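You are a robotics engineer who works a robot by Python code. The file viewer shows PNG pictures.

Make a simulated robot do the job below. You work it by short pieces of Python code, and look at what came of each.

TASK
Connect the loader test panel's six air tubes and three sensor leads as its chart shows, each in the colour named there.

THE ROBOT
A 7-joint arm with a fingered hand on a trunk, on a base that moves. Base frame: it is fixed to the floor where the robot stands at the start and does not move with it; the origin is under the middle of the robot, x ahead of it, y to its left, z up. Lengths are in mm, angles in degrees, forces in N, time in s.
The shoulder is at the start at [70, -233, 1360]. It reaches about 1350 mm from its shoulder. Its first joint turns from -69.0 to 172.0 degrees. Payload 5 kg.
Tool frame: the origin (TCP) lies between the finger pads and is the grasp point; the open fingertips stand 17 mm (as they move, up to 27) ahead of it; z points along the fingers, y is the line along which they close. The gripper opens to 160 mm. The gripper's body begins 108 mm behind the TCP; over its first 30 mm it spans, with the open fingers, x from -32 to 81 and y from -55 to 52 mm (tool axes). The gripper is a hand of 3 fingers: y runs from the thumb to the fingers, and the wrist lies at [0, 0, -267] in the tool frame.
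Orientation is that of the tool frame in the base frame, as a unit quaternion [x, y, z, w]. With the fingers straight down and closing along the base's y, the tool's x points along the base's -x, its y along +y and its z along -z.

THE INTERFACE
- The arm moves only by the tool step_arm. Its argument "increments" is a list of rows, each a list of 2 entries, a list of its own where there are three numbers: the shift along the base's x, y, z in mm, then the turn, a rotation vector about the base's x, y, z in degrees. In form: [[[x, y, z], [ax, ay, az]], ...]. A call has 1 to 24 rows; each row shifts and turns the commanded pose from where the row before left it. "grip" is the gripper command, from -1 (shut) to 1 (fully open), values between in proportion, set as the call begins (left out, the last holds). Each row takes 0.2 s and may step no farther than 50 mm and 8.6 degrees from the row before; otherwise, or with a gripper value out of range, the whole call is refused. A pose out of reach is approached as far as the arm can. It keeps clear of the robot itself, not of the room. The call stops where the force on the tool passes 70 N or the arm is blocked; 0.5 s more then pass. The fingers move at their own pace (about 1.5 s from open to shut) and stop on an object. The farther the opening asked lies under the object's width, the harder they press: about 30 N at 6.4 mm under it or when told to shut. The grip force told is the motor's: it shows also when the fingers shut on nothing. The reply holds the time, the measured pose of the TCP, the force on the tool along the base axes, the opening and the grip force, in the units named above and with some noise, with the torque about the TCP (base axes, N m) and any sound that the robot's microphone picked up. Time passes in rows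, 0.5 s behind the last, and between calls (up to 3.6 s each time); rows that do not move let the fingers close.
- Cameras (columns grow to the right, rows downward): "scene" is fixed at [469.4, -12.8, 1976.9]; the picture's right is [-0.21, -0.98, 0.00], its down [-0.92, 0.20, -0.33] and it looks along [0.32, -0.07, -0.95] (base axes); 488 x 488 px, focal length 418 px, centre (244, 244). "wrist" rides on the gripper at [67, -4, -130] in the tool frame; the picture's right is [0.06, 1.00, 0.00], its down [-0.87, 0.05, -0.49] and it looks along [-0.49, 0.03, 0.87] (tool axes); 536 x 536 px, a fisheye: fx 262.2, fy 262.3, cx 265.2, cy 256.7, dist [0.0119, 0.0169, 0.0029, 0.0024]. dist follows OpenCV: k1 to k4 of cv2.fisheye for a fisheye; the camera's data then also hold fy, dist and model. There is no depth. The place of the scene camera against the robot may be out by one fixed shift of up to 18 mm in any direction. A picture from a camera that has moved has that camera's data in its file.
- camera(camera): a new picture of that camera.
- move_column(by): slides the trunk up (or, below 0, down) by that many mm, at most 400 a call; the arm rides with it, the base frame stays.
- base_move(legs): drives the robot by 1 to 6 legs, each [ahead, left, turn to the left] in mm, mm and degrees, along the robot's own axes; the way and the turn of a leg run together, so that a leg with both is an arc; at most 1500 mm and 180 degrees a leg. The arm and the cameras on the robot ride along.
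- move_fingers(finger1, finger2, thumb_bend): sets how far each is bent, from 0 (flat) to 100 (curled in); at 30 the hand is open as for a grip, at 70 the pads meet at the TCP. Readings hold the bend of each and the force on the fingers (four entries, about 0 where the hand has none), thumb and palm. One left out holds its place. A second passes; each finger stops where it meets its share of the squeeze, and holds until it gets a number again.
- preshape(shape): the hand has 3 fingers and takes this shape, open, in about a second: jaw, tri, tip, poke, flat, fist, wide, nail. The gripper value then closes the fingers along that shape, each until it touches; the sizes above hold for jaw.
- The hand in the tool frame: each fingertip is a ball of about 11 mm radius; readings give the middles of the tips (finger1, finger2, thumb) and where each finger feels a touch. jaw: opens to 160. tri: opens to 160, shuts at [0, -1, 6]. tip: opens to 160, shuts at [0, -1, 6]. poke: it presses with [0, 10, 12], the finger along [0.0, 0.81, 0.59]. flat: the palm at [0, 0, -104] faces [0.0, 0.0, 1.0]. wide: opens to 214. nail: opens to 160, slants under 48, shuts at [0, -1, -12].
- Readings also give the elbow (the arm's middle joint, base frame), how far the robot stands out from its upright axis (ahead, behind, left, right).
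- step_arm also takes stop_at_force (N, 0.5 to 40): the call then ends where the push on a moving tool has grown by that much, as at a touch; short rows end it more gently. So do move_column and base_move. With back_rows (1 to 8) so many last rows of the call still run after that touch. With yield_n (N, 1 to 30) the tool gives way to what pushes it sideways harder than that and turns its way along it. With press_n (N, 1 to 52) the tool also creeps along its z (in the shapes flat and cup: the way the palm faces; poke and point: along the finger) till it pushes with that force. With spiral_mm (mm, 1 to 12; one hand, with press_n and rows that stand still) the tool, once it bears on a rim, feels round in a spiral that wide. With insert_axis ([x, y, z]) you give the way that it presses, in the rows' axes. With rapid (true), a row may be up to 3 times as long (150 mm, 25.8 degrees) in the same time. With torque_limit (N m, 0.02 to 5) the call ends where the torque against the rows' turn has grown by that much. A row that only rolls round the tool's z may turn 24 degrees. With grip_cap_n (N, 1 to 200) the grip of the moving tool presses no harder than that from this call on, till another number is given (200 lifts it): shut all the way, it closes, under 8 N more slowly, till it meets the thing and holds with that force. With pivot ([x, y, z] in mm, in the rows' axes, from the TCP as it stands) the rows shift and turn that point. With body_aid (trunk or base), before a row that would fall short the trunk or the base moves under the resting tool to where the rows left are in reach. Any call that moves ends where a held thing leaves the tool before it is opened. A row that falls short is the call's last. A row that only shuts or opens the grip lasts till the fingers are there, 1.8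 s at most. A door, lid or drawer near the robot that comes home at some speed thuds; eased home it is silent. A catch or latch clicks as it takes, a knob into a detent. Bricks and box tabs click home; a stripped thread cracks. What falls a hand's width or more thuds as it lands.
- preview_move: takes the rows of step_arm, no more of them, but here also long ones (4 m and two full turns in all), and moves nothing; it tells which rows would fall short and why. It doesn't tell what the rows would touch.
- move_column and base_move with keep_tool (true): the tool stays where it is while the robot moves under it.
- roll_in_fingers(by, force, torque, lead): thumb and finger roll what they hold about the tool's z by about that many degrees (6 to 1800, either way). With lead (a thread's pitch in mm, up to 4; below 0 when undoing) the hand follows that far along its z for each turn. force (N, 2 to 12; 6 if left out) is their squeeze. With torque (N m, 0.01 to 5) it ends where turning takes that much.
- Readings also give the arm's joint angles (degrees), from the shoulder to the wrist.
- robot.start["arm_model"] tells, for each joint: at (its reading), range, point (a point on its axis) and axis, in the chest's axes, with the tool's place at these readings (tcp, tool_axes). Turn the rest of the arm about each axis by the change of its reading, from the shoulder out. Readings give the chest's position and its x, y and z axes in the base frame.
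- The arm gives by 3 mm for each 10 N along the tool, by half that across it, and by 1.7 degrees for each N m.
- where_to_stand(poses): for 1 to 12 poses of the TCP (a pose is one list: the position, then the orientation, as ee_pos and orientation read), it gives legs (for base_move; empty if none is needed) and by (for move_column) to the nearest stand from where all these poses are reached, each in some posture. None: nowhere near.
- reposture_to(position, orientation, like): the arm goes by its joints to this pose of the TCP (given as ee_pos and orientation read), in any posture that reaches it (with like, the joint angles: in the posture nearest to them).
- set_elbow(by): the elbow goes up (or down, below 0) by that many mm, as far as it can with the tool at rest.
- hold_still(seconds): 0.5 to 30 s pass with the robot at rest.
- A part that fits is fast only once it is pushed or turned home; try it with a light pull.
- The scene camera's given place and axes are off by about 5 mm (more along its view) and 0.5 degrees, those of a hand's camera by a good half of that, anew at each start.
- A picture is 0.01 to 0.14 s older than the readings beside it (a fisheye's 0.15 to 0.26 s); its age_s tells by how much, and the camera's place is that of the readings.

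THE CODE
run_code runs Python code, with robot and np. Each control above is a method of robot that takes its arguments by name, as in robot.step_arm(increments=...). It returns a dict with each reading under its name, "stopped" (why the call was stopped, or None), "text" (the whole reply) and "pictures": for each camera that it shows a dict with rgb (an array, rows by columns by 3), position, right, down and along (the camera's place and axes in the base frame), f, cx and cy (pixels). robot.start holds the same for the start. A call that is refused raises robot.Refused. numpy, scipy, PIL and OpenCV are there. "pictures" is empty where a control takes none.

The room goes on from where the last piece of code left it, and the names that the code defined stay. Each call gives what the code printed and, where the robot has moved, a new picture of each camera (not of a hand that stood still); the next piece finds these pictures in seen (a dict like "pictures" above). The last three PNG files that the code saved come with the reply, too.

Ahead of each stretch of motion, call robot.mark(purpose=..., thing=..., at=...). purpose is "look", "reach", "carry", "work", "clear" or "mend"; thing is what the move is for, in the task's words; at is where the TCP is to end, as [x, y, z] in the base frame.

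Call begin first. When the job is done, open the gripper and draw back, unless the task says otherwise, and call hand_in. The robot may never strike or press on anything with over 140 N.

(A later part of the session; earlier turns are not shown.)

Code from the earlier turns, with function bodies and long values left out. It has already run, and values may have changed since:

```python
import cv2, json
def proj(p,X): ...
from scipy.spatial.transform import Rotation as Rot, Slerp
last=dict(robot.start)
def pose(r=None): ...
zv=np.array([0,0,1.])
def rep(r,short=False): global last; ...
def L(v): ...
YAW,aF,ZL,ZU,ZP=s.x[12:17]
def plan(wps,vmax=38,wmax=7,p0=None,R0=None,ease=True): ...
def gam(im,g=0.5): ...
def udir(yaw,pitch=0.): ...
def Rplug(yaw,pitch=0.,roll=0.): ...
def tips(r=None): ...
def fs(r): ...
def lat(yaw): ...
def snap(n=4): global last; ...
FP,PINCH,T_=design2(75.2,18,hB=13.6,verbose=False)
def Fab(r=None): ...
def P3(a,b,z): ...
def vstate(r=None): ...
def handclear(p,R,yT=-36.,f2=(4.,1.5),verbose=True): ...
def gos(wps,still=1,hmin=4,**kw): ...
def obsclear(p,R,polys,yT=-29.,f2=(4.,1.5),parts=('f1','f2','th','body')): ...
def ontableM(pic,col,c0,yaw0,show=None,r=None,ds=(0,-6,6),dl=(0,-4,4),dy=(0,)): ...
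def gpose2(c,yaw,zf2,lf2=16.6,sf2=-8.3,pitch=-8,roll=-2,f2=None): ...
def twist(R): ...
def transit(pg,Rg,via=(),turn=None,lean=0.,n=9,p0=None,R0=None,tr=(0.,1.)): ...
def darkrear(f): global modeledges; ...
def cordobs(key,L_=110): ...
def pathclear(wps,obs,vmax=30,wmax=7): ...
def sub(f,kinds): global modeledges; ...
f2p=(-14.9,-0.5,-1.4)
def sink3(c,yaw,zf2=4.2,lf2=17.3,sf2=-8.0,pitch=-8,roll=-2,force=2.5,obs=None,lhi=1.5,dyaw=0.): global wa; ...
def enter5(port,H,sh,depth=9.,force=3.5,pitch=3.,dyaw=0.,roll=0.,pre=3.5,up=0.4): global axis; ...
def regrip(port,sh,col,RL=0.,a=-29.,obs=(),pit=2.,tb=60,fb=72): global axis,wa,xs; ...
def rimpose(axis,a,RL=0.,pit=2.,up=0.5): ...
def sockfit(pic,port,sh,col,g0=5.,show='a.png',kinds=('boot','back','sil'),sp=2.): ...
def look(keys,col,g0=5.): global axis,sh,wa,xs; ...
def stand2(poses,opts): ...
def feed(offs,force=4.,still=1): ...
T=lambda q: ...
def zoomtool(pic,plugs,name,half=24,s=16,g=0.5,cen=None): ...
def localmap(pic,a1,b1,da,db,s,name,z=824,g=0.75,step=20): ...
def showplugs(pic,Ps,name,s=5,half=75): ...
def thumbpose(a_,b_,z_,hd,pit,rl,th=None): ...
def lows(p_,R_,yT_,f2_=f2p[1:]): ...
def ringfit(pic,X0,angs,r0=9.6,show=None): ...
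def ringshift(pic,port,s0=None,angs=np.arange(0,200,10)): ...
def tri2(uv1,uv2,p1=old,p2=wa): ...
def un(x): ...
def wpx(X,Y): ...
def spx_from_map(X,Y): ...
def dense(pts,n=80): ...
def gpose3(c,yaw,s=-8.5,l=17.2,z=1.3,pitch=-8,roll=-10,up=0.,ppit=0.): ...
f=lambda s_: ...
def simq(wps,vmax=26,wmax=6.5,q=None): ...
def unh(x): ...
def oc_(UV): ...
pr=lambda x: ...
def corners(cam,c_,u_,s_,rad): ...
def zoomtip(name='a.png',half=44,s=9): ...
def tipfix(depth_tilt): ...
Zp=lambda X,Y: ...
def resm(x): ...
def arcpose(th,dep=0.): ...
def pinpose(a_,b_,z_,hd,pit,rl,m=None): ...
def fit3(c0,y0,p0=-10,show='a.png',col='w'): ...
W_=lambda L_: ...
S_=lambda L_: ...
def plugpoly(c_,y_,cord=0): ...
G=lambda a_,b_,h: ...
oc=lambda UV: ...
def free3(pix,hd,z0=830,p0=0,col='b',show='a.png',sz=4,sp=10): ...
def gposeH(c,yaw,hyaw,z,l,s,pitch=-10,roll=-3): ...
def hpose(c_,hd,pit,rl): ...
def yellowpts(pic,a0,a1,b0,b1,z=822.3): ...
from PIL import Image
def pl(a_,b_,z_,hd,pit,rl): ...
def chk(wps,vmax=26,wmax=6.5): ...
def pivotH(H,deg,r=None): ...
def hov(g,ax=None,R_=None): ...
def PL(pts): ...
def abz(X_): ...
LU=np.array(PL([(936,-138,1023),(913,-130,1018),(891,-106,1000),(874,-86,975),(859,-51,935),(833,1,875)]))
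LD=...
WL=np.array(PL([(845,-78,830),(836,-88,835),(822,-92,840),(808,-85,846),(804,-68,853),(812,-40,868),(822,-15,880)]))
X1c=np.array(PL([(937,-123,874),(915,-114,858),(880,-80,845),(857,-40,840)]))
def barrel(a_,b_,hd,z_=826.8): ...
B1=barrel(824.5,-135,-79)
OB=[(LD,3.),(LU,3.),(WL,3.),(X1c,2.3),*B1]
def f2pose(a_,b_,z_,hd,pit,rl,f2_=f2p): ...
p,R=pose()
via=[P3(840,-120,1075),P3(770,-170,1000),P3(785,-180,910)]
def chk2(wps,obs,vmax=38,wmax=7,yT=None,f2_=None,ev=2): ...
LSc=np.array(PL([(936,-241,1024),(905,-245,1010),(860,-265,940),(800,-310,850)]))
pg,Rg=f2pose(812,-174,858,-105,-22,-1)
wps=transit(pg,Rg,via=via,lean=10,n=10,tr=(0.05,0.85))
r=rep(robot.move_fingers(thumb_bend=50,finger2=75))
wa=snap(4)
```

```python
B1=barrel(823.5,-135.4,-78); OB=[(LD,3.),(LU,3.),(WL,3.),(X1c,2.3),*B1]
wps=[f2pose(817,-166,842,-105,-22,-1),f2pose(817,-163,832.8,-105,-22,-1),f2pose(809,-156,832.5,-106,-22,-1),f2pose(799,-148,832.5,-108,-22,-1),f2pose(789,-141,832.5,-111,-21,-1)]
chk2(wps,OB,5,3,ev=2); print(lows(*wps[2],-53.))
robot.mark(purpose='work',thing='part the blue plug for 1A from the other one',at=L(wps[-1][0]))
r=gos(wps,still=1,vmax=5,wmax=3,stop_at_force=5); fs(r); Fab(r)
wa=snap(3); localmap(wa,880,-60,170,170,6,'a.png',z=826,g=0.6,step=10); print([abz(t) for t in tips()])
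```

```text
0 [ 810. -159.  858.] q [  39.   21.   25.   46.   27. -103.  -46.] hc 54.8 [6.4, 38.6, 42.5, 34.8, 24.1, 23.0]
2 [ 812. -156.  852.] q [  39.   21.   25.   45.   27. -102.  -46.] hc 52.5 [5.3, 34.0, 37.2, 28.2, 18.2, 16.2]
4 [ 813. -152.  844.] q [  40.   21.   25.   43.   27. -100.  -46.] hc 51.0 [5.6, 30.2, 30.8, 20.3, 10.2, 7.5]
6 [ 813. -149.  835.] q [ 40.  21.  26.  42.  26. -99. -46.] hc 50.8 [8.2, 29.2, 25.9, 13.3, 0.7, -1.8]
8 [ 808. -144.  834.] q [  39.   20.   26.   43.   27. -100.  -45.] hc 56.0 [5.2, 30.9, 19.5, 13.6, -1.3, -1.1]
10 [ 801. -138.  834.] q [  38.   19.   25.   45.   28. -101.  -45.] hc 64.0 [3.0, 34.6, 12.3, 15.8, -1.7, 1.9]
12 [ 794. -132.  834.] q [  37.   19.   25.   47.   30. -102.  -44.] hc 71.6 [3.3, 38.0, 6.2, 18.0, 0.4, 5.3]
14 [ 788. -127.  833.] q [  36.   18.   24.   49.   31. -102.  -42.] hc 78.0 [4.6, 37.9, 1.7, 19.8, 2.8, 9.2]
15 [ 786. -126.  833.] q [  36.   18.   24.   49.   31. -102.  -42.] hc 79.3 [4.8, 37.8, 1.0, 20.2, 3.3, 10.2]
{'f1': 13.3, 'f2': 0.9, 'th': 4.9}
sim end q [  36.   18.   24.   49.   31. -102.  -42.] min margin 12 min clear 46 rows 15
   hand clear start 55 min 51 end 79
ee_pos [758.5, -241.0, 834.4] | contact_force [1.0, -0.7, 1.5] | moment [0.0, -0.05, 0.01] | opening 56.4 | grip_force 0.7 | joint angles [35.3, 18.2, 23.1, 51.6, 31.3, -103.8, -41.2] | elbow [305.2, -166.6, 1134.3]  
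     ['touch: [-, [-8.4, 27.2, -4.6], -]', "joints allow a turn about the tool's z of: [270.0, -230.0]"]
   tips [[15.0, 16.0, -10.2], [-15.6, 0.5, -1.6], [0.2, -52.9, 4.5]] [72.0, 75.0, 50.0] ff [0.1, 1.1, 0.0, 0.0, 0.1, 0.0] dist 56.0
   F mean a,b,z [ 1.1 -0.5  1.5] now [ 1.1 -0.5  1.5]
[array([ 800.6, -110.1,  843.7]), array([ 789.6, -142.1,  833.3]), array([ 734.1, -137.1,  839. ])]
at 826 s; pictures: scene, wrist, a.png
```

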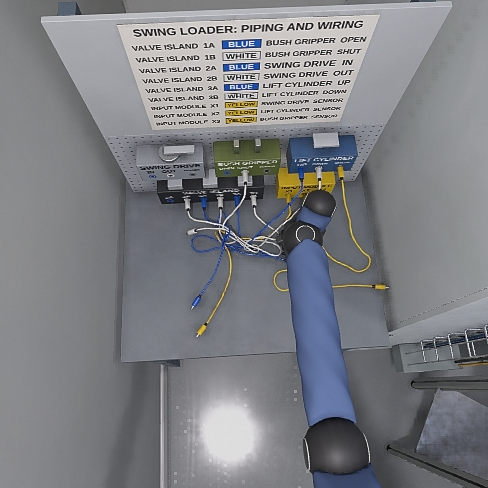

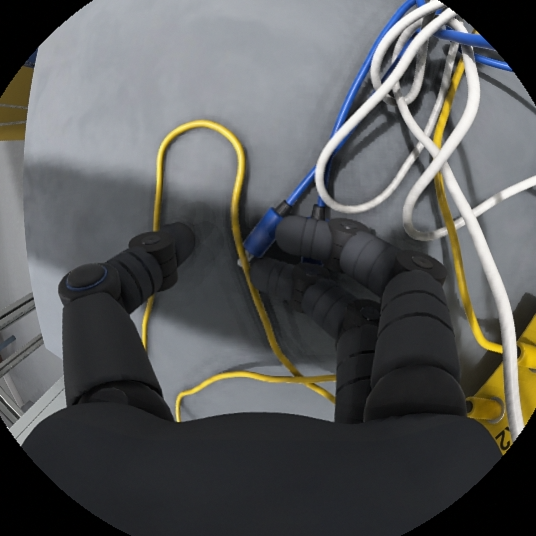

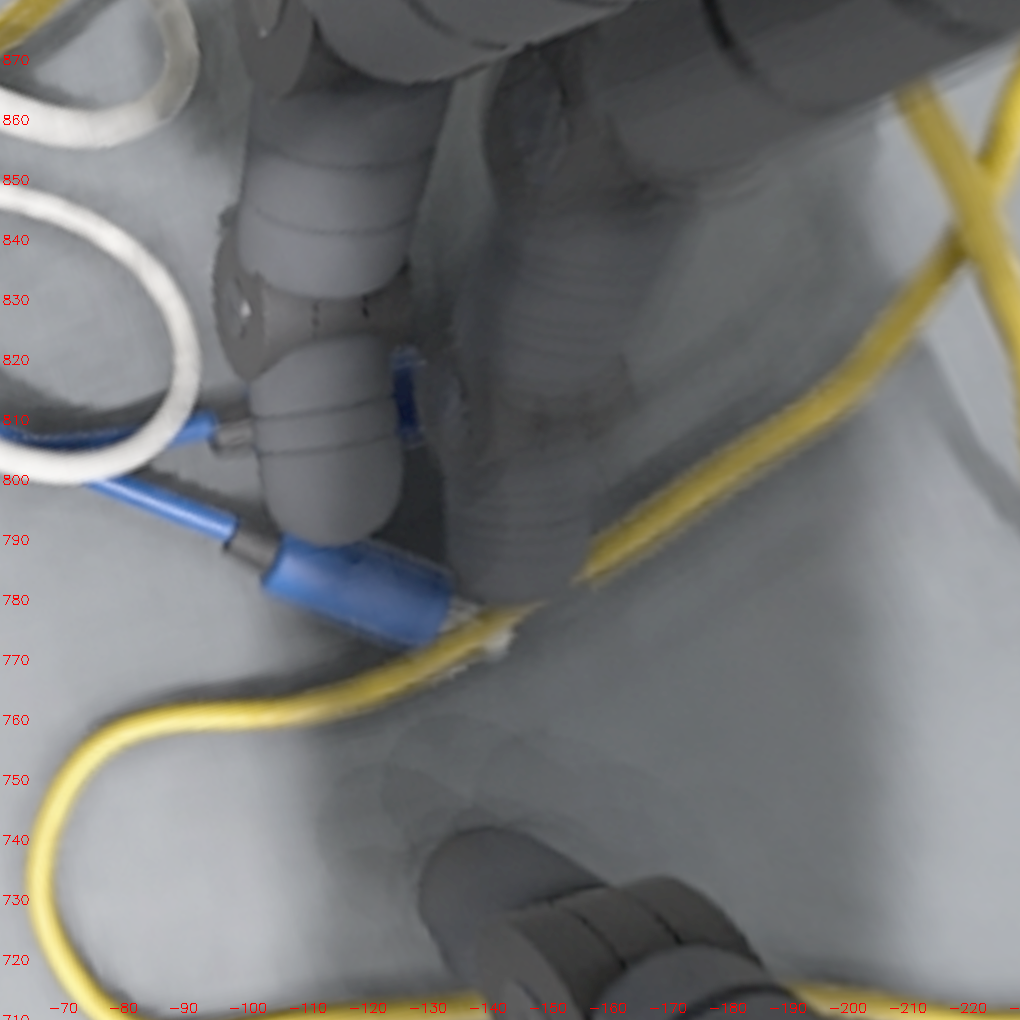

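```python
r=robot.hold_still(seconds=0.5); rep(r); fs(r); Fab(r)
wa=snap(4); localmap(wa,880,-40,170,170,6,'a.png',z=826,g=0.6,step=10); print([abz(t) for t in tips()])
im=gam(wa['rgb'],0.55)[170:310,200:340]; Image.fromarray(cv2.resize(im,None,fx=8,fy=8,interpolation=cv2.INTER_CUBIC)).save('b.png')
```

```text
ee_pos [758.3, -241.0, 834.6] | contact_force [0.4, -0.8, 0.1] | moment [0.05, -0.02, -0.01] | opening 56.4 | grip_force 0.7 | joint angles [35.2, 18.2, 23.1, 51.7, 31.3, -103.9, -41.2] | elbow [308.9, -167.7, 1131.1]  
     ['mean force: [0.0, -0.4, 0.31]', 'touch: [[13.8, 28.3, -3.1], -, -]']
   tips [[15.0, 16.0, -10.2], [-15.1, -0.7, -0.6], [0.2, -52.9, 4.5]] [72.0, 75.0, 50.0] ff [0.3, 0.1, 0.0, 0.1, 0.0, 0.0] dist 54.6
   F mean a,b,z [ 0.1 -0.4  0.3] now [ 0.5 -0.7  0.1]
[array([ 800.2, -110.1,  843.9]), array([ 787.8, -141.7,  832.8]), array([ 733.7, -137.2,  839.2])]
at 827 s; pictures: scene, wrist, a.png, b.png
```

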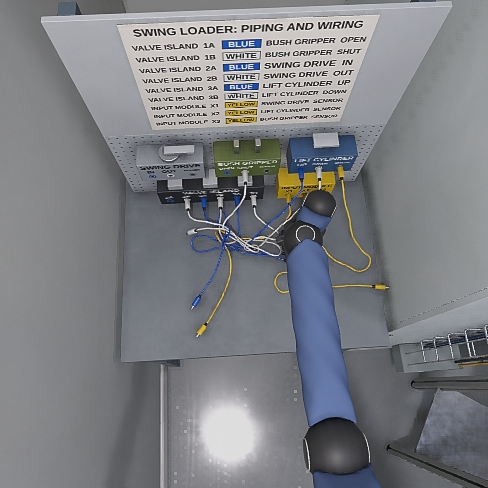

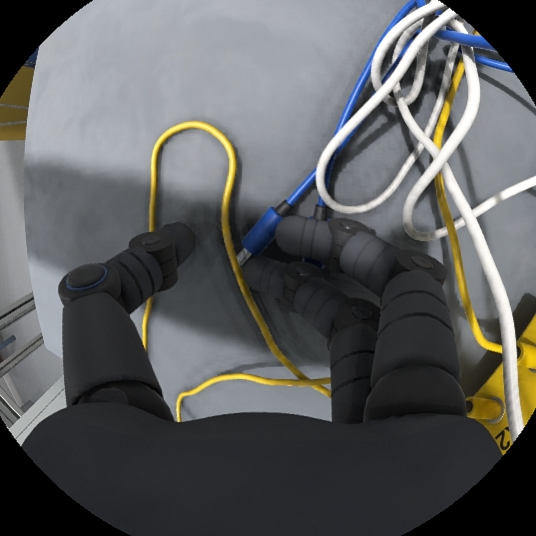

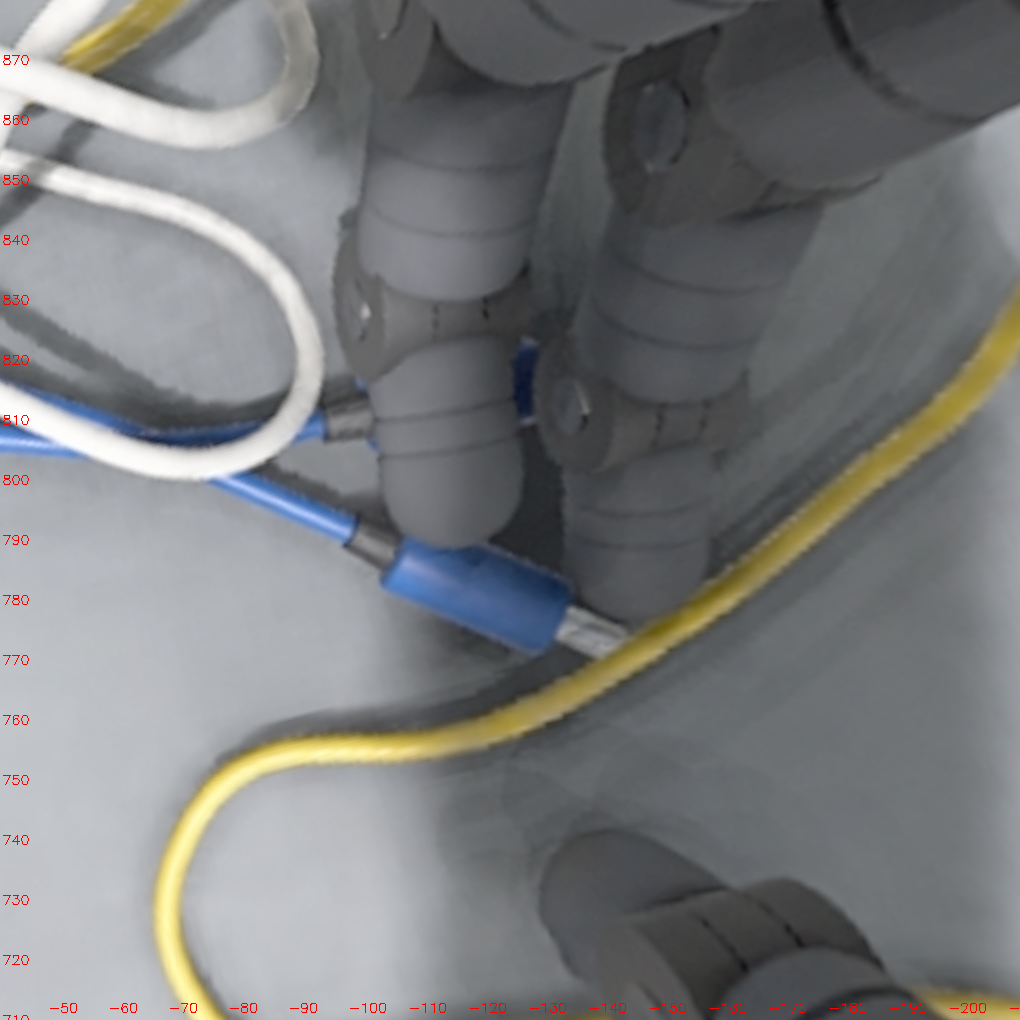

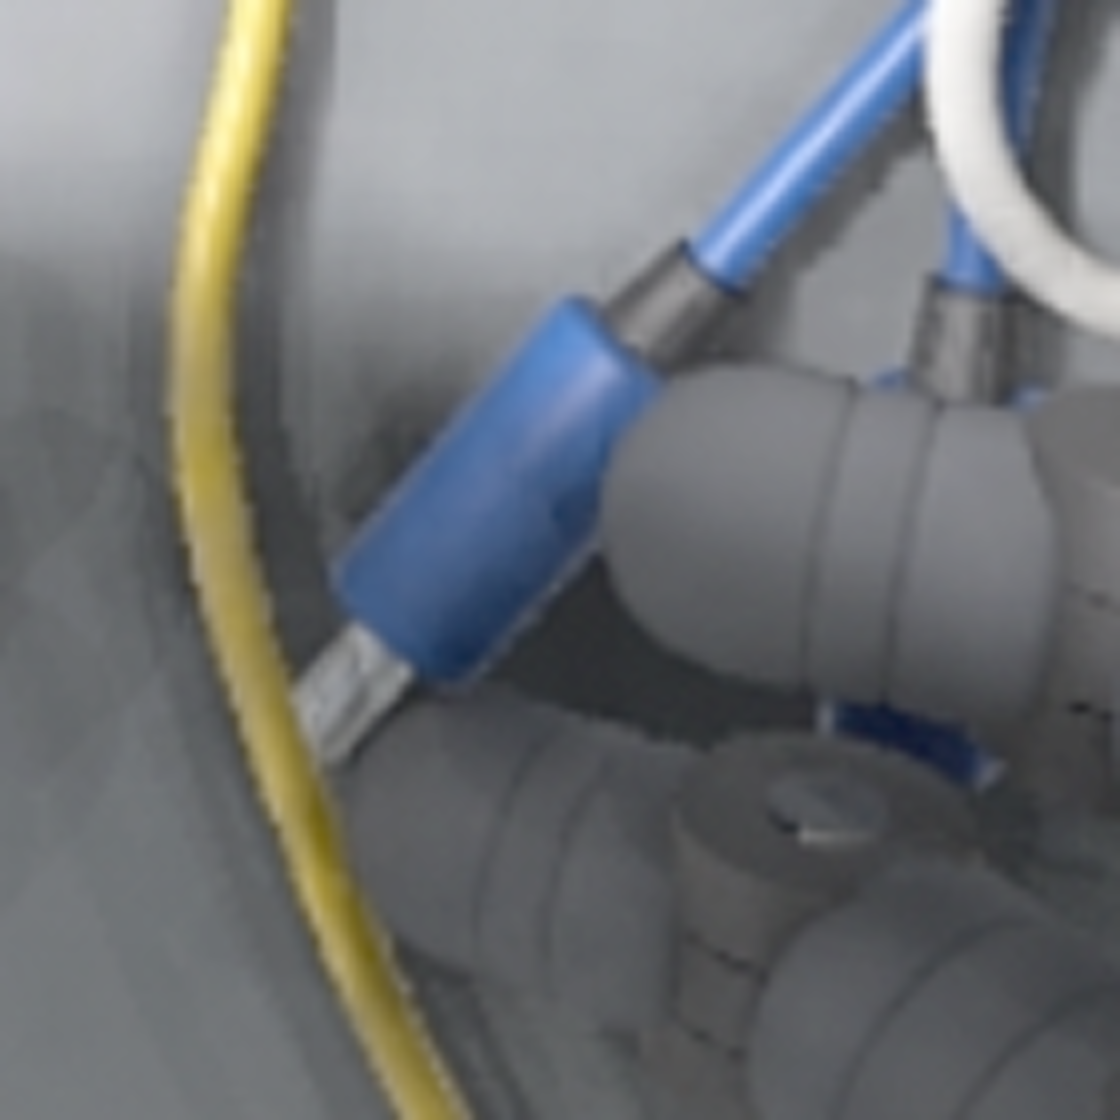

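```python
wps=[f2pose(776,-138,832.8,-113,-22,-2),f2pose(765,-137,832.8,-116,-22,-3),f2pose(752,-143,832.8,-120,-22,-3),f2pose(740,-150,832.8,-123,-22,-3)]
r=gos(wps,still=3,vmax=7,wmax=3,stop_at_force=5); fs(r); Fab(r)
wa=snap(3); localmap(wa,850,-30,190,190,5.5,'a.png',z=826,g=0.6,step=10); print([abz(t) for t in tips()])
```

```text
sim end q [  30.   17.   26.   59.   37. -108.  -37.] min margin 7 min clear 76 rows 10
   hand clear start 80 min 83 end 128
ee_pos [712.0, -241.9, 835.2] | contact_force [-0.5, 0.4, 0.9] | moment [0.0, 0.0, 0.03] | opening 56.5 | grip_force 0.6 | joint angles [29.6, 16.5, 25.9, 60.8, 37.0, -108.9, -36.7] | elbow [261.0, -165.1, 1099.3]  
     ['mean force: [0.27, 0.01, 0.54]', 'touch: [[14.2, 16.9, 0.5], -, -]', "joints allow a turn about the tool's z of: [240.0, -230.0]"]
   tips [[15.0, 16.0, -10.2], [-15.1, -0.7, -0.6], [0.2, -52.9, 4.5]] [72.0, 75.0, 50.0] ff [0.5, 0.1, 0.1, 0.0, 0.0, 0.0] dist 54.6
   F mean a,b,z [0.3 0.  0.5] now [-0.6  0.3  0.9]
[array([ 758.1, -122.3,  844.5]), array([ 739.5, -150.5,  832.7]), array([ 687.5, -135.8,  840.7])]
at 830 s; pictures: scene, wrist, a.png
```

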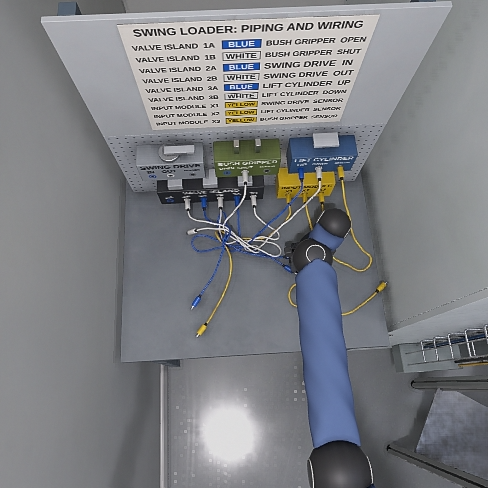

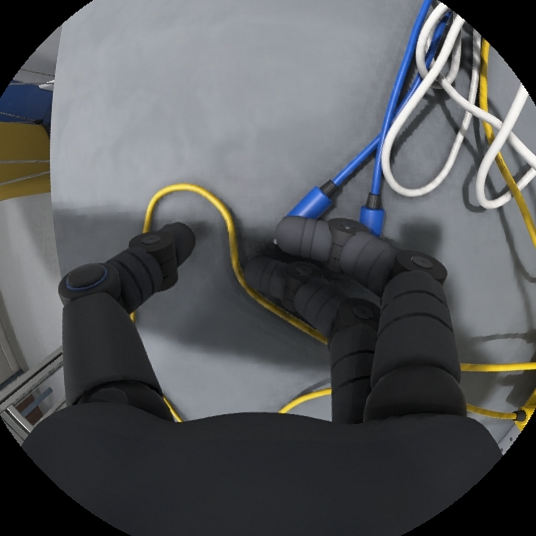

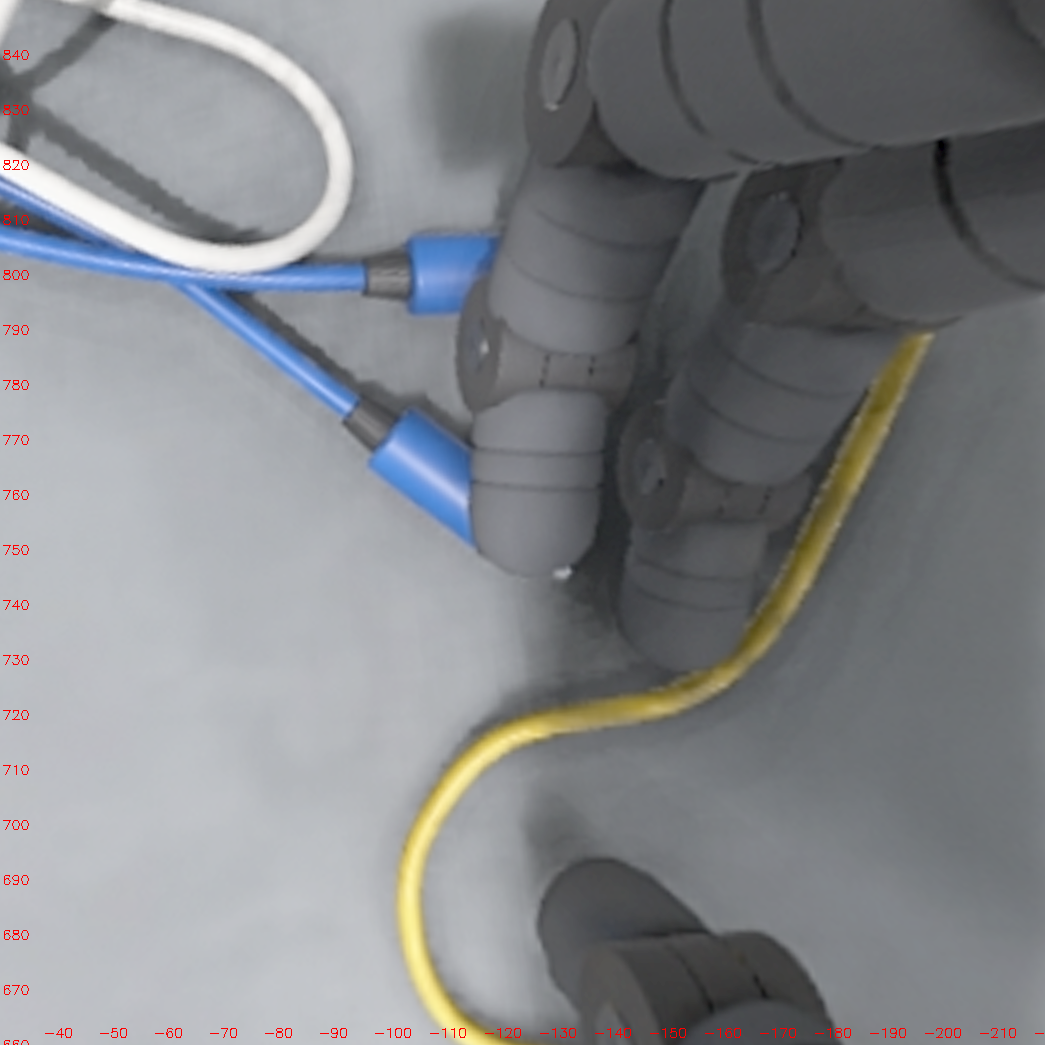

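```python
B1=barrel(800,-117,-90); B2=barrel(762,-110,-131); OB=[(LD,3.),(LU,3.),(WL,3.),(X1c,2.3),*B1,*B2]
wps=[f2pose(748,-148,836,-124,-23,-2),f2pose(765,-137,837,-127,-25,-1),f2pose(779,-121,835.5,-131,-25,0)]
chk2(wps,OB,10,3,ev=1); print(lows(*wps[-1],-53.))
r=gos(wps,still=3,vmax=10,wmax=3); fs(r); Fab(r)
wa=snap(3); localmap(wa,850,-10,190,190,5.5,'a.png',z=826,g=0.6,step=10); print([abz(t) for t in tips()])
c2,y2=ontableM(wa,'b',P3(762,-110,827),YAW-131,r=last)
```

```text
0 [ 740. -136.  835.] q [  30.   17.   26.   59.   37. -108.  -37.] hc 127.4 [50.8, 79.0, 25.6, 65.0, 6.9, 11.7, 1.3, 5.2]
1 [ 744. -135.  836.] q [  30.   17.   27.   59.   37. -108.  -37.] hc 127.0 [48.1, 76.5, 25.3, 63.0, 6.8, 11.6, 3.4, 7.7]
2 [ 751. -132.  838.] q [  31.   16.   28.   59.   37. -106.  -37.] hc 125.7 [42.8, 71.7, 23.2, 58.8, 7.1, 12.3, 6.8, 7.2]
3 [ 758. -128.  838.] q [  32.   16.   28.   59.   38. -105.  -36.] hc 123.2 [37.2, 65.5, 19.2, 53.7, 7.6, 14.0, 9.3, 4.0]
4 [ 765. -124.  839.] q [  32.   15.   29.   58.   38. -104.  -36.] hc 119.5 [31.2, 59.5, 14.7, 48.3, 7.6, 13.2, 4.8, 5.4]
5 [ 771. -119.  839.] q [  33.   15.   30.   57.   39. -103.  -35.] hc 113.8 [25.4, 52.9, 10.4, 42.9, 7.0, 10.6, 2.6, 6.8]
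6 [ 776. -113.  838.] q [  34.   15.   30.   57.   40. -102.  -34.] hc 108.5 [19.5, 46.2, 5.6, 37.2, 4.5, 7.9, 2.8, 10.4]
7 [ 780. -109.  838.] q [  34.   15.   30.   56.   40. -101.  -34.] hc 104.8 [15.1, 41.4, 1.3, 32.9, 1.7, 6.0, 2.6, 12.3]
8 [ 782. -106.  837.] q [  34.   14.   30.   56.   40. -101.  -33.] hc 103.2 [13.1, 39.3, -0.8, 30.9, 0.6, 5.4, 2.3, 13.5]
{'f1': 18.0, 'f2': 3.4, 'th': 5.8}
sim end q [  34.   14.   30.   56.   40. -101.  -33.] min margin 7 min clear 108 rows 8
   hand clear start 127 min 103 end 103
ee_pos [758.5, -219.8, 838.2] | contact_force [-1.5, -1.1, 2.9] | moment [-0.09, -0.09, -0.05] | opening 56.6 | grip_force 2.3 | joint angles [34.3, 14.6, 27.8, 56.6, 44.7, -101.6, -35.4] | elbow [290.0, -138.9, 1118.9]  
     ['mean force: [-1.18, -0.79, 3.13]', 'touch: [-, [-13.4, 21.6, -0.6], -]', "joints allow a turn about the tool's z of: [240.0, -250.0]"]
   tips [[15.0, 16.0, -10.2], [-15.4, 2.2, -0.2], [0.2, -52.9, 4.5]] [72.0, 74.0, 50.0] ff [0.0, 4.0, 0.1, 0.0, 0.0, 0.1] dist 57.5
   F mean a,b,z [-1.1 -1.   3.1] now [-1.3 -1.3  2.9]
[array([803.5, -95.2, 847.4]), array([ 783.9, -120.3,  833.2]), array([732. , -96.4, 838.6])]
ontableM a,b 826.0 -27.6 heading -16.5 pitch -3.3 {'boot': 11, 'front': 0, 'back': 3, 'sil': 1} rms 0.15
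at 833 s; pictures: scene, wrist, a.png
```

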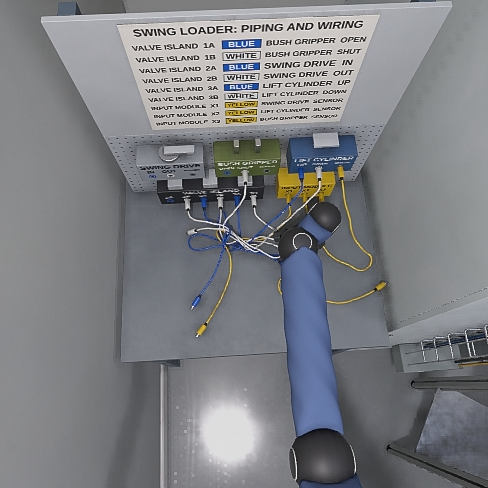

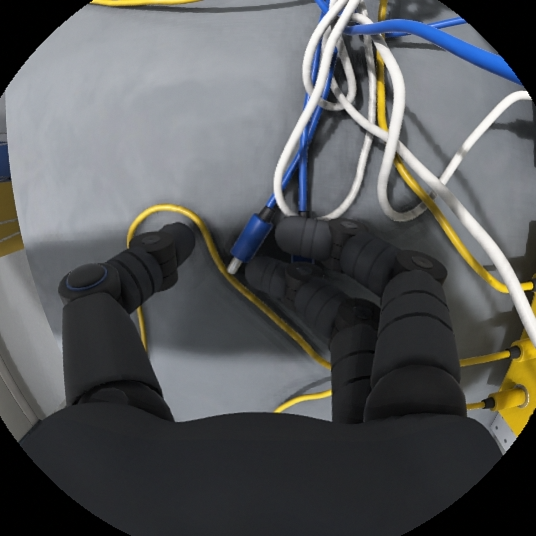

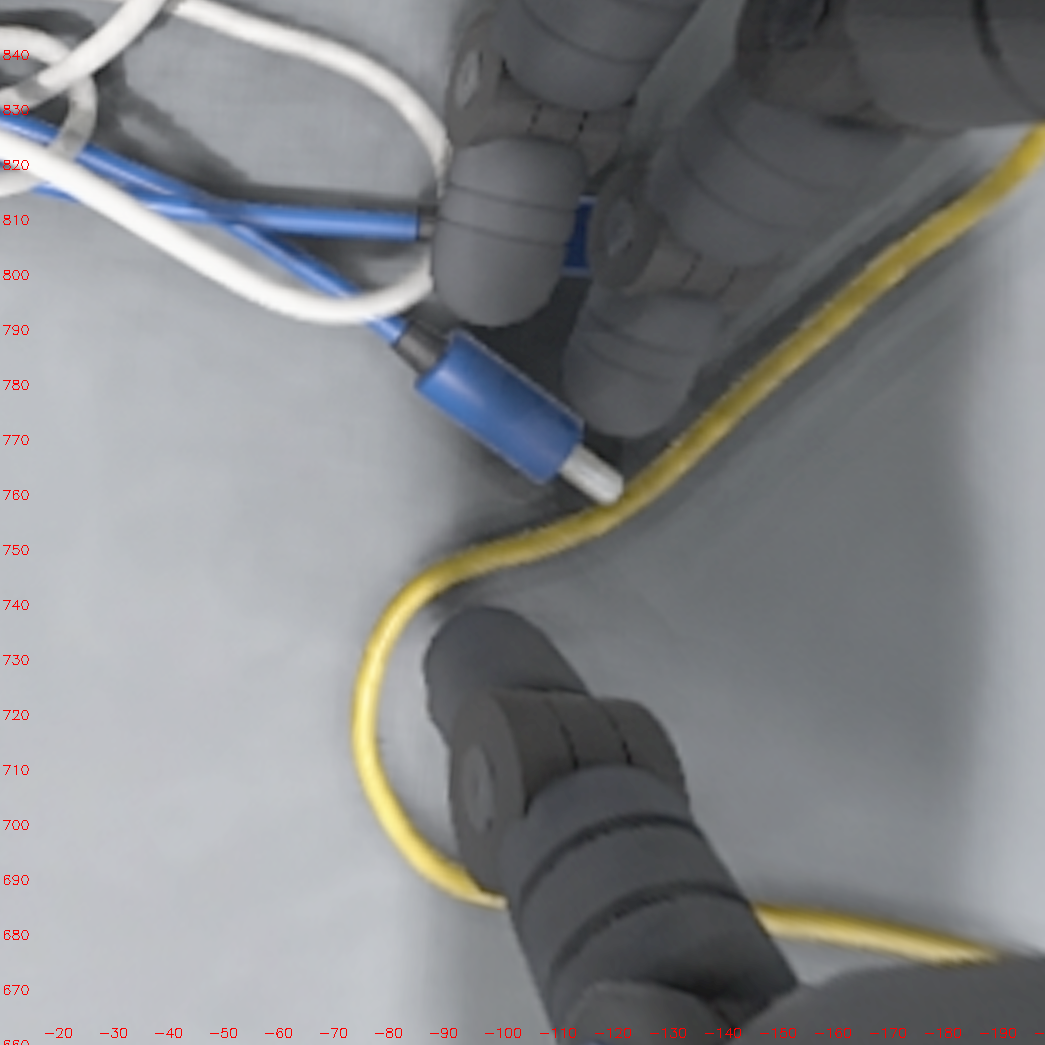

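```python
B1=barrel(807,-108,-92); B2=barrel(776,-100,-129); OB=[(LD,3.),(LU,3.),(WL,3.),(X1c,2.3),*B1]
p,R=pose(); print(abz(p+R@np.array(f2p)), Rot.from_matrix(R@FP).as_euler('ZYX',degrees=True)*[1,-1,1]-[YAW+1,0,0])
wps=[f2pose(778,-117,835,-136,-26,-2),f2pose(771,-110,834,-145,-26,-6)]
chk2(wps,OB,5,4,ev=1); print(lows(*wps[-1],-53.),lows(*wps[-1],-34.))
r=gos(wps,still=3,vmax=5,wmax=4); fs(r); Fab(r)
wa=snap(3); localmap(wa,850,-10,190,190,5.5,'a.png',z=826,g=0.6,step=10); print([abz(t) for t in tips()])
```

```text
[ 781.5 -119.7  834.8] [-131.48  -24.88    0.01]
0 [ 784. -105.  836.] q [  35.   15.   29.   55.   44. -100.  -36.] hc 100.6 [11.3, 36.0, -2.7, 28.4, 1.0, 4.0]
1 [ 784. -104.  837.] q [  35.   15.   30.   55.   45. -100.  -35.] hc 101.4 [12.8, 36.1, -2.5, 29.5, 1.6, 4.7]
2 [ 782. -103.  837.] q [  35.   14.   31.   55.   45. -101.  -35.] hc 103.2 [15.9, 36.4, -2.3, 31.6, 2.6, 5.5]
3 [ 780. -101.  837.] q [  36.   14.   32.   55.   46. -101.  -34.] hc 104.9 [18.6, 35.6, -2.5, 33.2, 3.0, 6.3]
4 [779. -99. 837.] q [  36.   14.   33.   55.   47. -101.  -33.] hc 106.8 [21.3, 34.9, -2.9, 34.7, 3.8, 6.9]
5 [777. -97. 837.] q [  36.   14.   33.   55.   48. -102.  -32.] hc 108.4 [23.3, 34.4, -3.3, 35.9, 4.0, 7.2]
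6 [777. -96. 837.] q [  36.   14.   33.   54.   48. -102.  -32.] hc 109.2 [24.3, 34.2, -3.5, 36.4, 4.0, 7.3]
{'f1': 17.1, 'f2': 2.2, 'th': 9.2} {'f1': 17.1, 'f2': 2.2, 'th': 5.6}
sim end q [  36.   14.   33.   54.   48. -102.  -32.] min margin 13 min clear 106 rows 6
   hand clear start 101 min 101 end 109
ee_pos [751.7, -206.8, 837.4] | contact_force [0.4, -0.3, -0.3] | moment [0.01, -0.03, 0.01] | opening 56.6 | grip_force 0.1 | joint angles [34.9, 13.4, 32.2, 56.6, 48.7, -103.1, -31.2] | elbow [291.7, -129.5, 1118.9]  
     ['mean force: [0.09, -0.32, 0.36]', "joints allow a turn about the tool's z of: [230.0, -250.0]"]
   tips [[15.0, 16.0, -10.2], [-15.2, -0.8, -0.3], [0.2, -52.9, 4.5]] [72.0, 75.0, 50.0] ff [0.1, 0.0, 0.0, 0.0, 0.1, 0.0] dist 54.5
   F mean a,b,z [ 0.1 -0.3  0.4] now [ 0.4 -0.2 -0.3]
[array([796.7, -90.9, 846.4]), array([ 769.5, -109.6,  832.2]), array([726.1, -78.1, 841.7])]
at 838 s; pictures: scene, wrist, a.png
```

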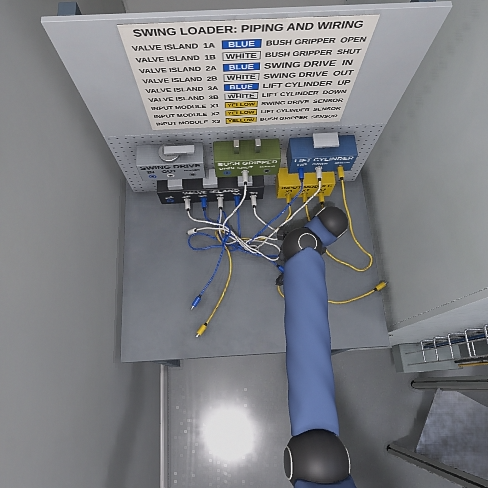

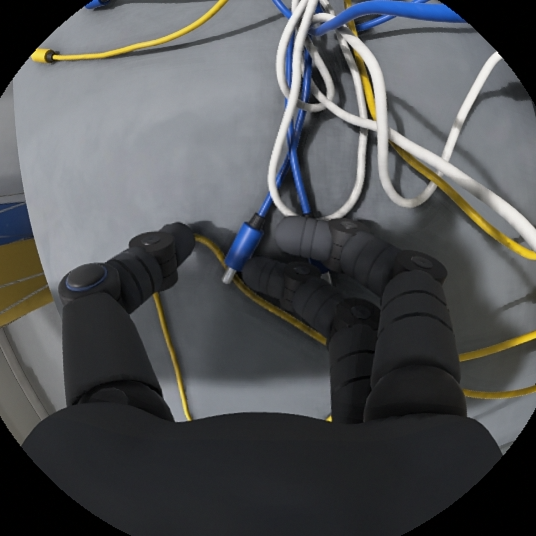

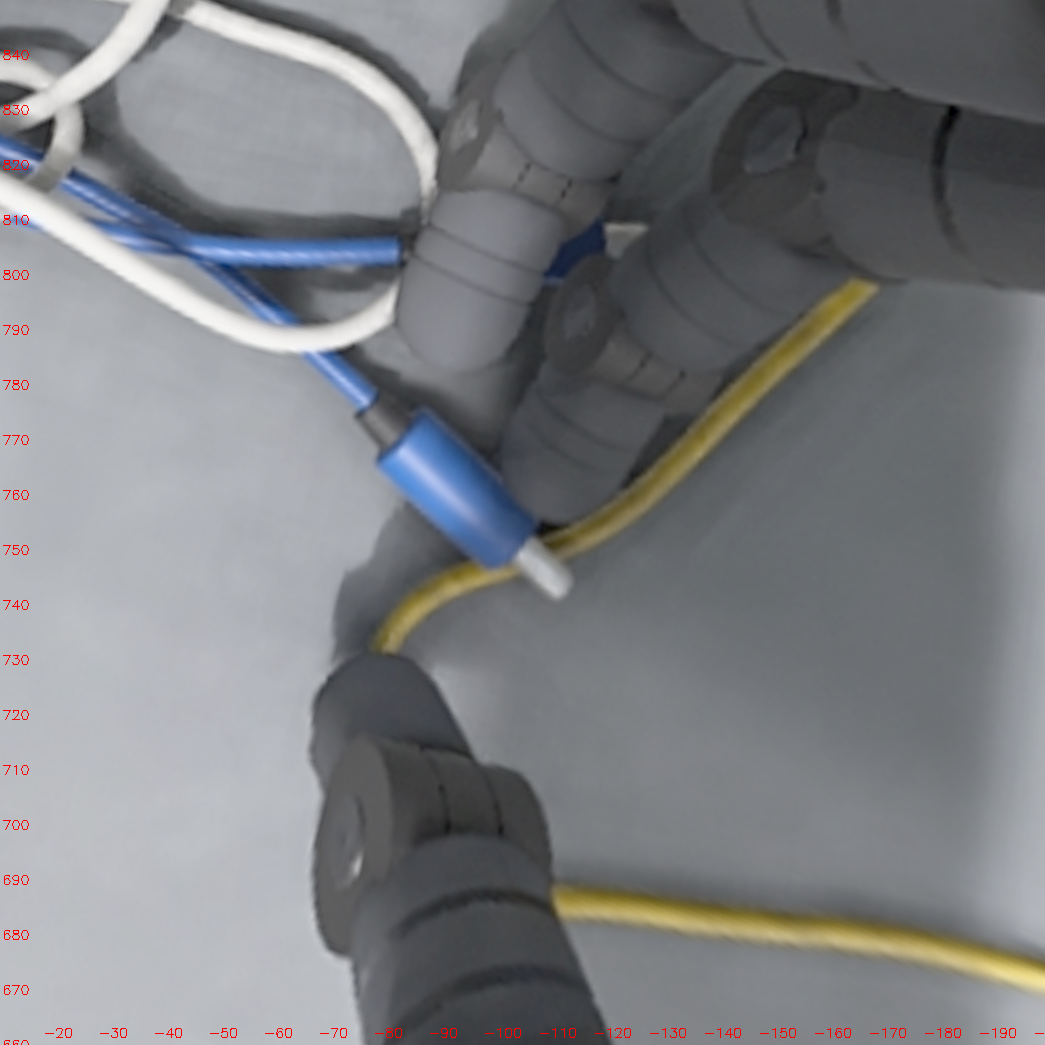

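```python
cc,yy,pp=free3(proj(wa,P3(760,-92,827.5)),-139,z0=827.8,p0=3,col='b',show='b.png',sz=0.7)
robot.mark(purpose='reach',thing='blue tube for 1A',at=L(cc))
r=rep(robot.move_fingers(thumb_bend=59.5)); fs(r)
def gH(c_,yw,hd,s_,l_,z_,pit,rl):
    R_=Rplug(YAW+hd+1,pit,rl)@FP.T; return np.r_[c_[:2],z_]+udir(yw)*s_+lat(yw)*l_-R_@np.array(f2p),R_
for pit,rl in ((-23,0),(-23,-2),(-25,-1)):
    pg,Rg=gH(cc,yy,-145,-2.5,17.3,833.2,pit,rl); print(pit,rl,lows(pg,Rg,-36.),lows(pg,Rg,-25.),obsclear(pg,Rg,OB,-36,f2p[1:]),abz(pg+Rg@np.array([0,-25,5.])))
```

```text
fit a,b,z 759.5 -93.3 821.6 heading -132.4 pitch 8.8 {'boot': 17, 'front': 17, 'back': 6, 'sil': 26} rms 0.39 sd [0.2 0.1 0.7 0.5 1.3] f2 [ 6.8 18.4  9.6] th [ 14.2 -34.9  18.1] yaw off -12.5
ee_pos [751.7, -206.9, 837.4] | contact_force [-0.4, -0.7, 0.5] | moment [-0.01, 0.04, -0.02] | opening 39.6 | grip_force 0.0 | joint angles [34.9, 13.4, 32.2, 56.6, 48.7, -103.1, -31.2] | elbow [291.7, -129.5, 1118.9]  
     ['mean force: [-0.16, -0.3, -0.22]']
   tips [[15.0, 16.0, -10.2], [-15.2, -0.4, -0.5], [-0.2, -34.1, 4.7]] [72.0, 75.0, 58.0] ff [0.0, 0.0, 0.0, 0.0, 0.0, 0.0] dist 37.3
-23 0 {'f1': 14.6, 'f2': 1.4, 'th': 1.9} {'f1': 14.6, 'f2': 1.4, 'th': 0.3} [14.6, 28.7, -11.5, 31.4, 4.6, 10.3] [756.9 -79.2 833.1]
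-23 -2 {'f1': 14.6, 'f2': 1.5, 'th': 3.2} {'f1': 14.6, 'f2': 1.5, 'th': 1.4} [14.5, 27.0, -11.6, 30.0, 4.5, 9.4] [756.6 -79.4 834. ]
-25 -1 {'f1': 15.7, 'f2': 1.2, 'th': 2.1} {'f1': 15.7, 'f2': 1.2, 'th': 0.6} [16.4, 32.1, -10.8, 32.8, 5.5, 10.3] [756.7 -79.3 833.5]
at 839 s; pictures: scene, wrist, b.png
```

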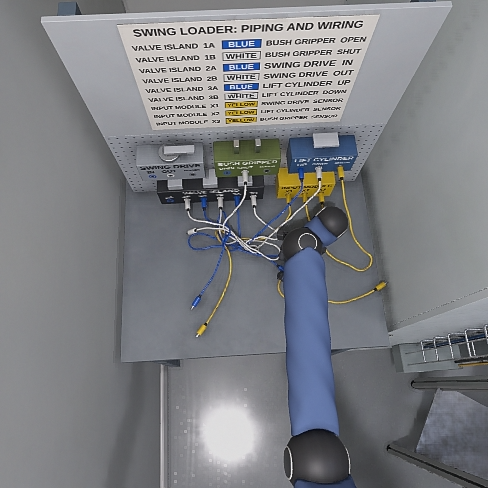

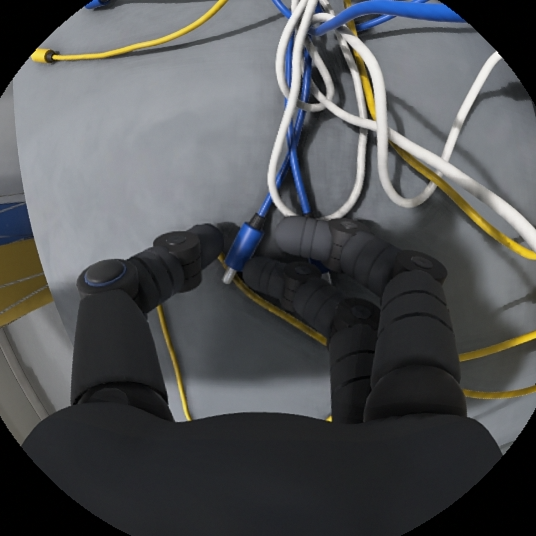

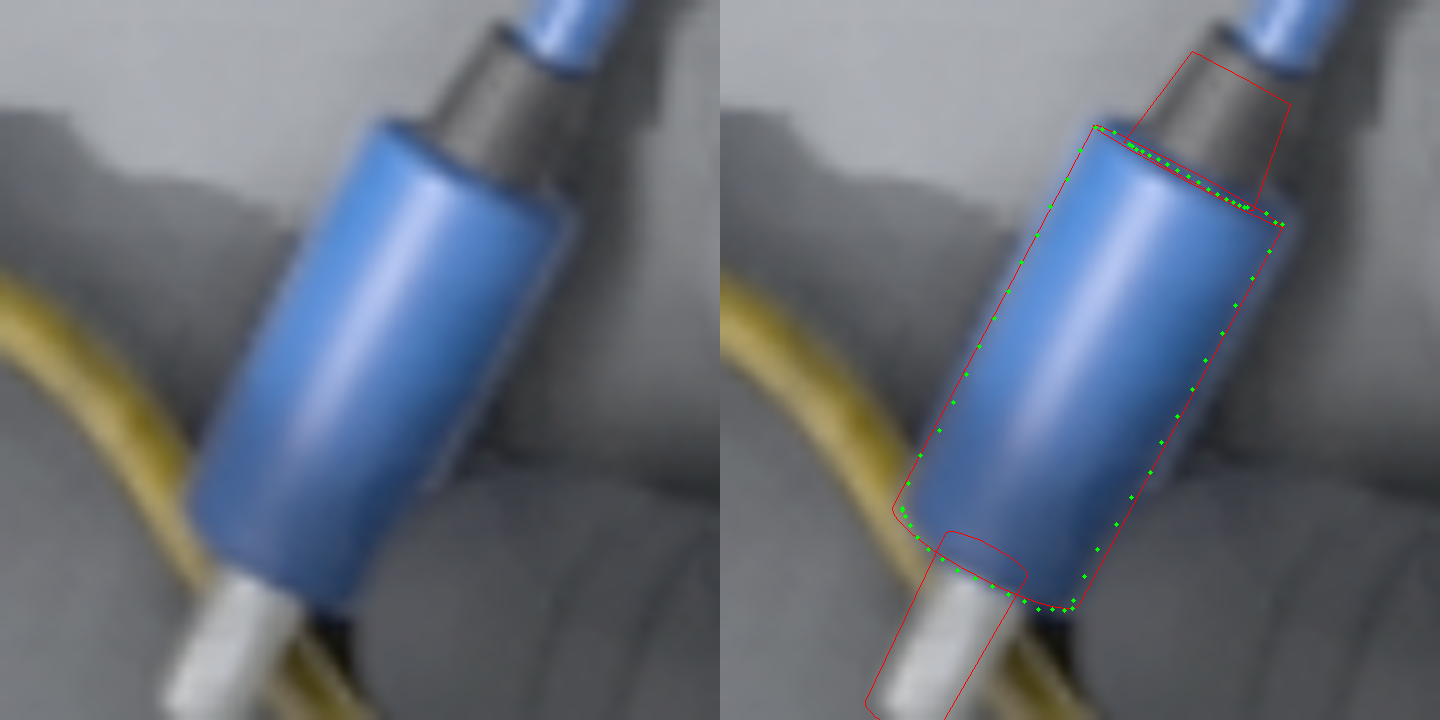

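```python
cc=P3(760.6,-92.4,827.5); yy=YAW-134
pg,Rg=gH(cc,yy,-142,-2.5,17.0,833.3,-23,-2); print(lows(pg,Rg,-25.),obsclear(pg,Rg,OB,-36,f2p[1:]))
r=gos([(pg+zv*1.5,Rg),(pg,Rg)],still=2,vmax=4,wmax=3,stop_at_force=5); fs(r); Fab(r)
wa=snap(3); localmap(wa,820,-40,120,120,8,'a.png',z=827,g=0.6,step=10); print([abz(t) for t in tips()]); p,R=pose(); print(lows(p,R,-25.))
```

```text
{'f1': 14.7, 'f2': 1.6, 'th': 1.5} [11.0, 28.3, -12.6, 26.8, 4.4, 9.4]
sim end q [  36.   14.   28.   54.   49. -101.  -29.] min margin 13 min clear 109 rows 5
   hand clear start 112 min 105 end 105
ee_pos [757.9, -203.5, 835.9] | contact_force [-0.9, 0.7, 2.3] | moment [-0.09, -0.06, -0.02] | opening 39.5 | grip_force 1.1 | joint angles [35.2, 14.2, 27.3, 55.2, 49.0, -101.6, -28.9] | elbow [298.0, -132.6, 1124.0]  
     ['mean force: [-1.1, -0.26, 1.27]', 'touch: [-, [-14.3, 30.8, -4.8], -]', "joints allow a turn about the tool's z of: [230.0, -260.0]"]
   tips [[15.0, 16.0, -10.2], [-15.2, -0.4, -0.5], [-0.2, -34.1, 4.7]] [72.0, 75.0, 58.0] ff [0.0, 2.0, 0.0, 0.0, 0.0, 0.0] dist 37.3
   F mean a,b,z [-1.  -0.4  1.3] now [-1.   0.6  2.3]
[array([801.6, -83.9, 845.5]), array([ 775.1, -104.3,  833.2]), array([748.1, -78.8, 836.7])]
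{'f1': 15.4, 'f2': 2.4, 'th': 2.3}
at 841 s; pictures: scene, wrist, a.png
```

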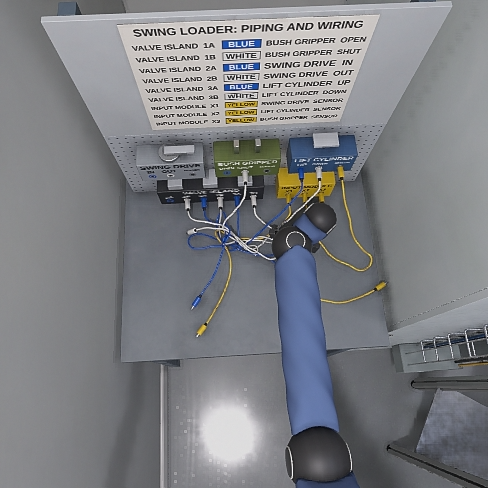

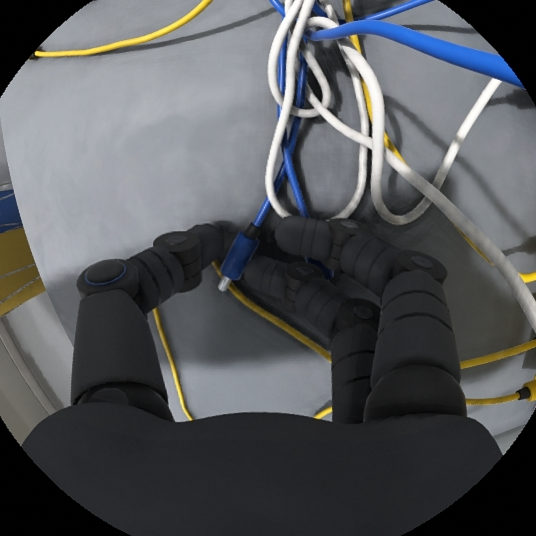

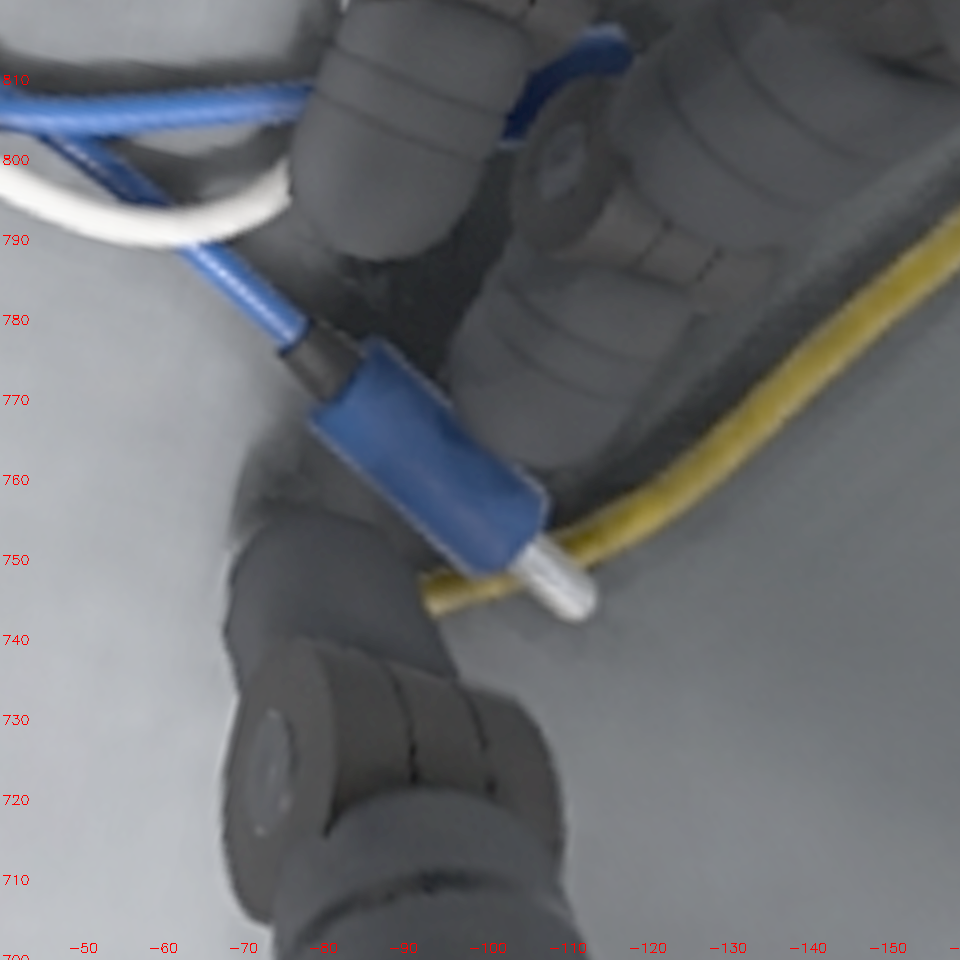

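```python
r=rep(robot.move_fingers(thumb_bend=64.5,finger2=77)); fs(r); Fab(r); vstate()
wa=snap(3); localmap(wa,820,-40,120,120,8,'a.png',z=827,g=0.6,step=10); print([abz(t) for t in tips()])
```

```text
ee_pos [758.1, -203.6, 836.3] | contact_force [-0.8, 0.1, 2.3] | moment [-0.06, -0.03, -0.02] | opening 29.0 | grip_force 18.8 | joint angles [35.3, 14.3, 27.3, 55.0, 48.9, -101.7, -28.9] | elbow [298.3, -135.5, 1122.1]  
     ['mean force: [-1.04, 0.0, 2.47]', 'touch: [-, [-8.6, -1.7, 8.8], [-4.3, -16.0, 6.7]]']
   tips [[15.0, 16.0, -10.2], [-14.4, 2.7, -2.1], [0.1, -23.6, 4.5]] [72.0, 74.0, 64.0] ff [0.1, 20.0, 0.1, 0.0, 17.3, 0.0] dist 30.7
   F mean a,b,z [-1.  -0.2  2.5] now [-0.8 -0.   2.3]
   dist 30.7  f2 touch offset [ 5.8 -4.4 10.9] 13.1  thumb offset [-4.4  7.6  2.2]
[array([801.8, -84. , 845.6]), array([ 778.6, -105. ,  834.4]), array([758.2, -82. , 835.3])]
at 843 s; pictures: scene, wrist, a.png
```

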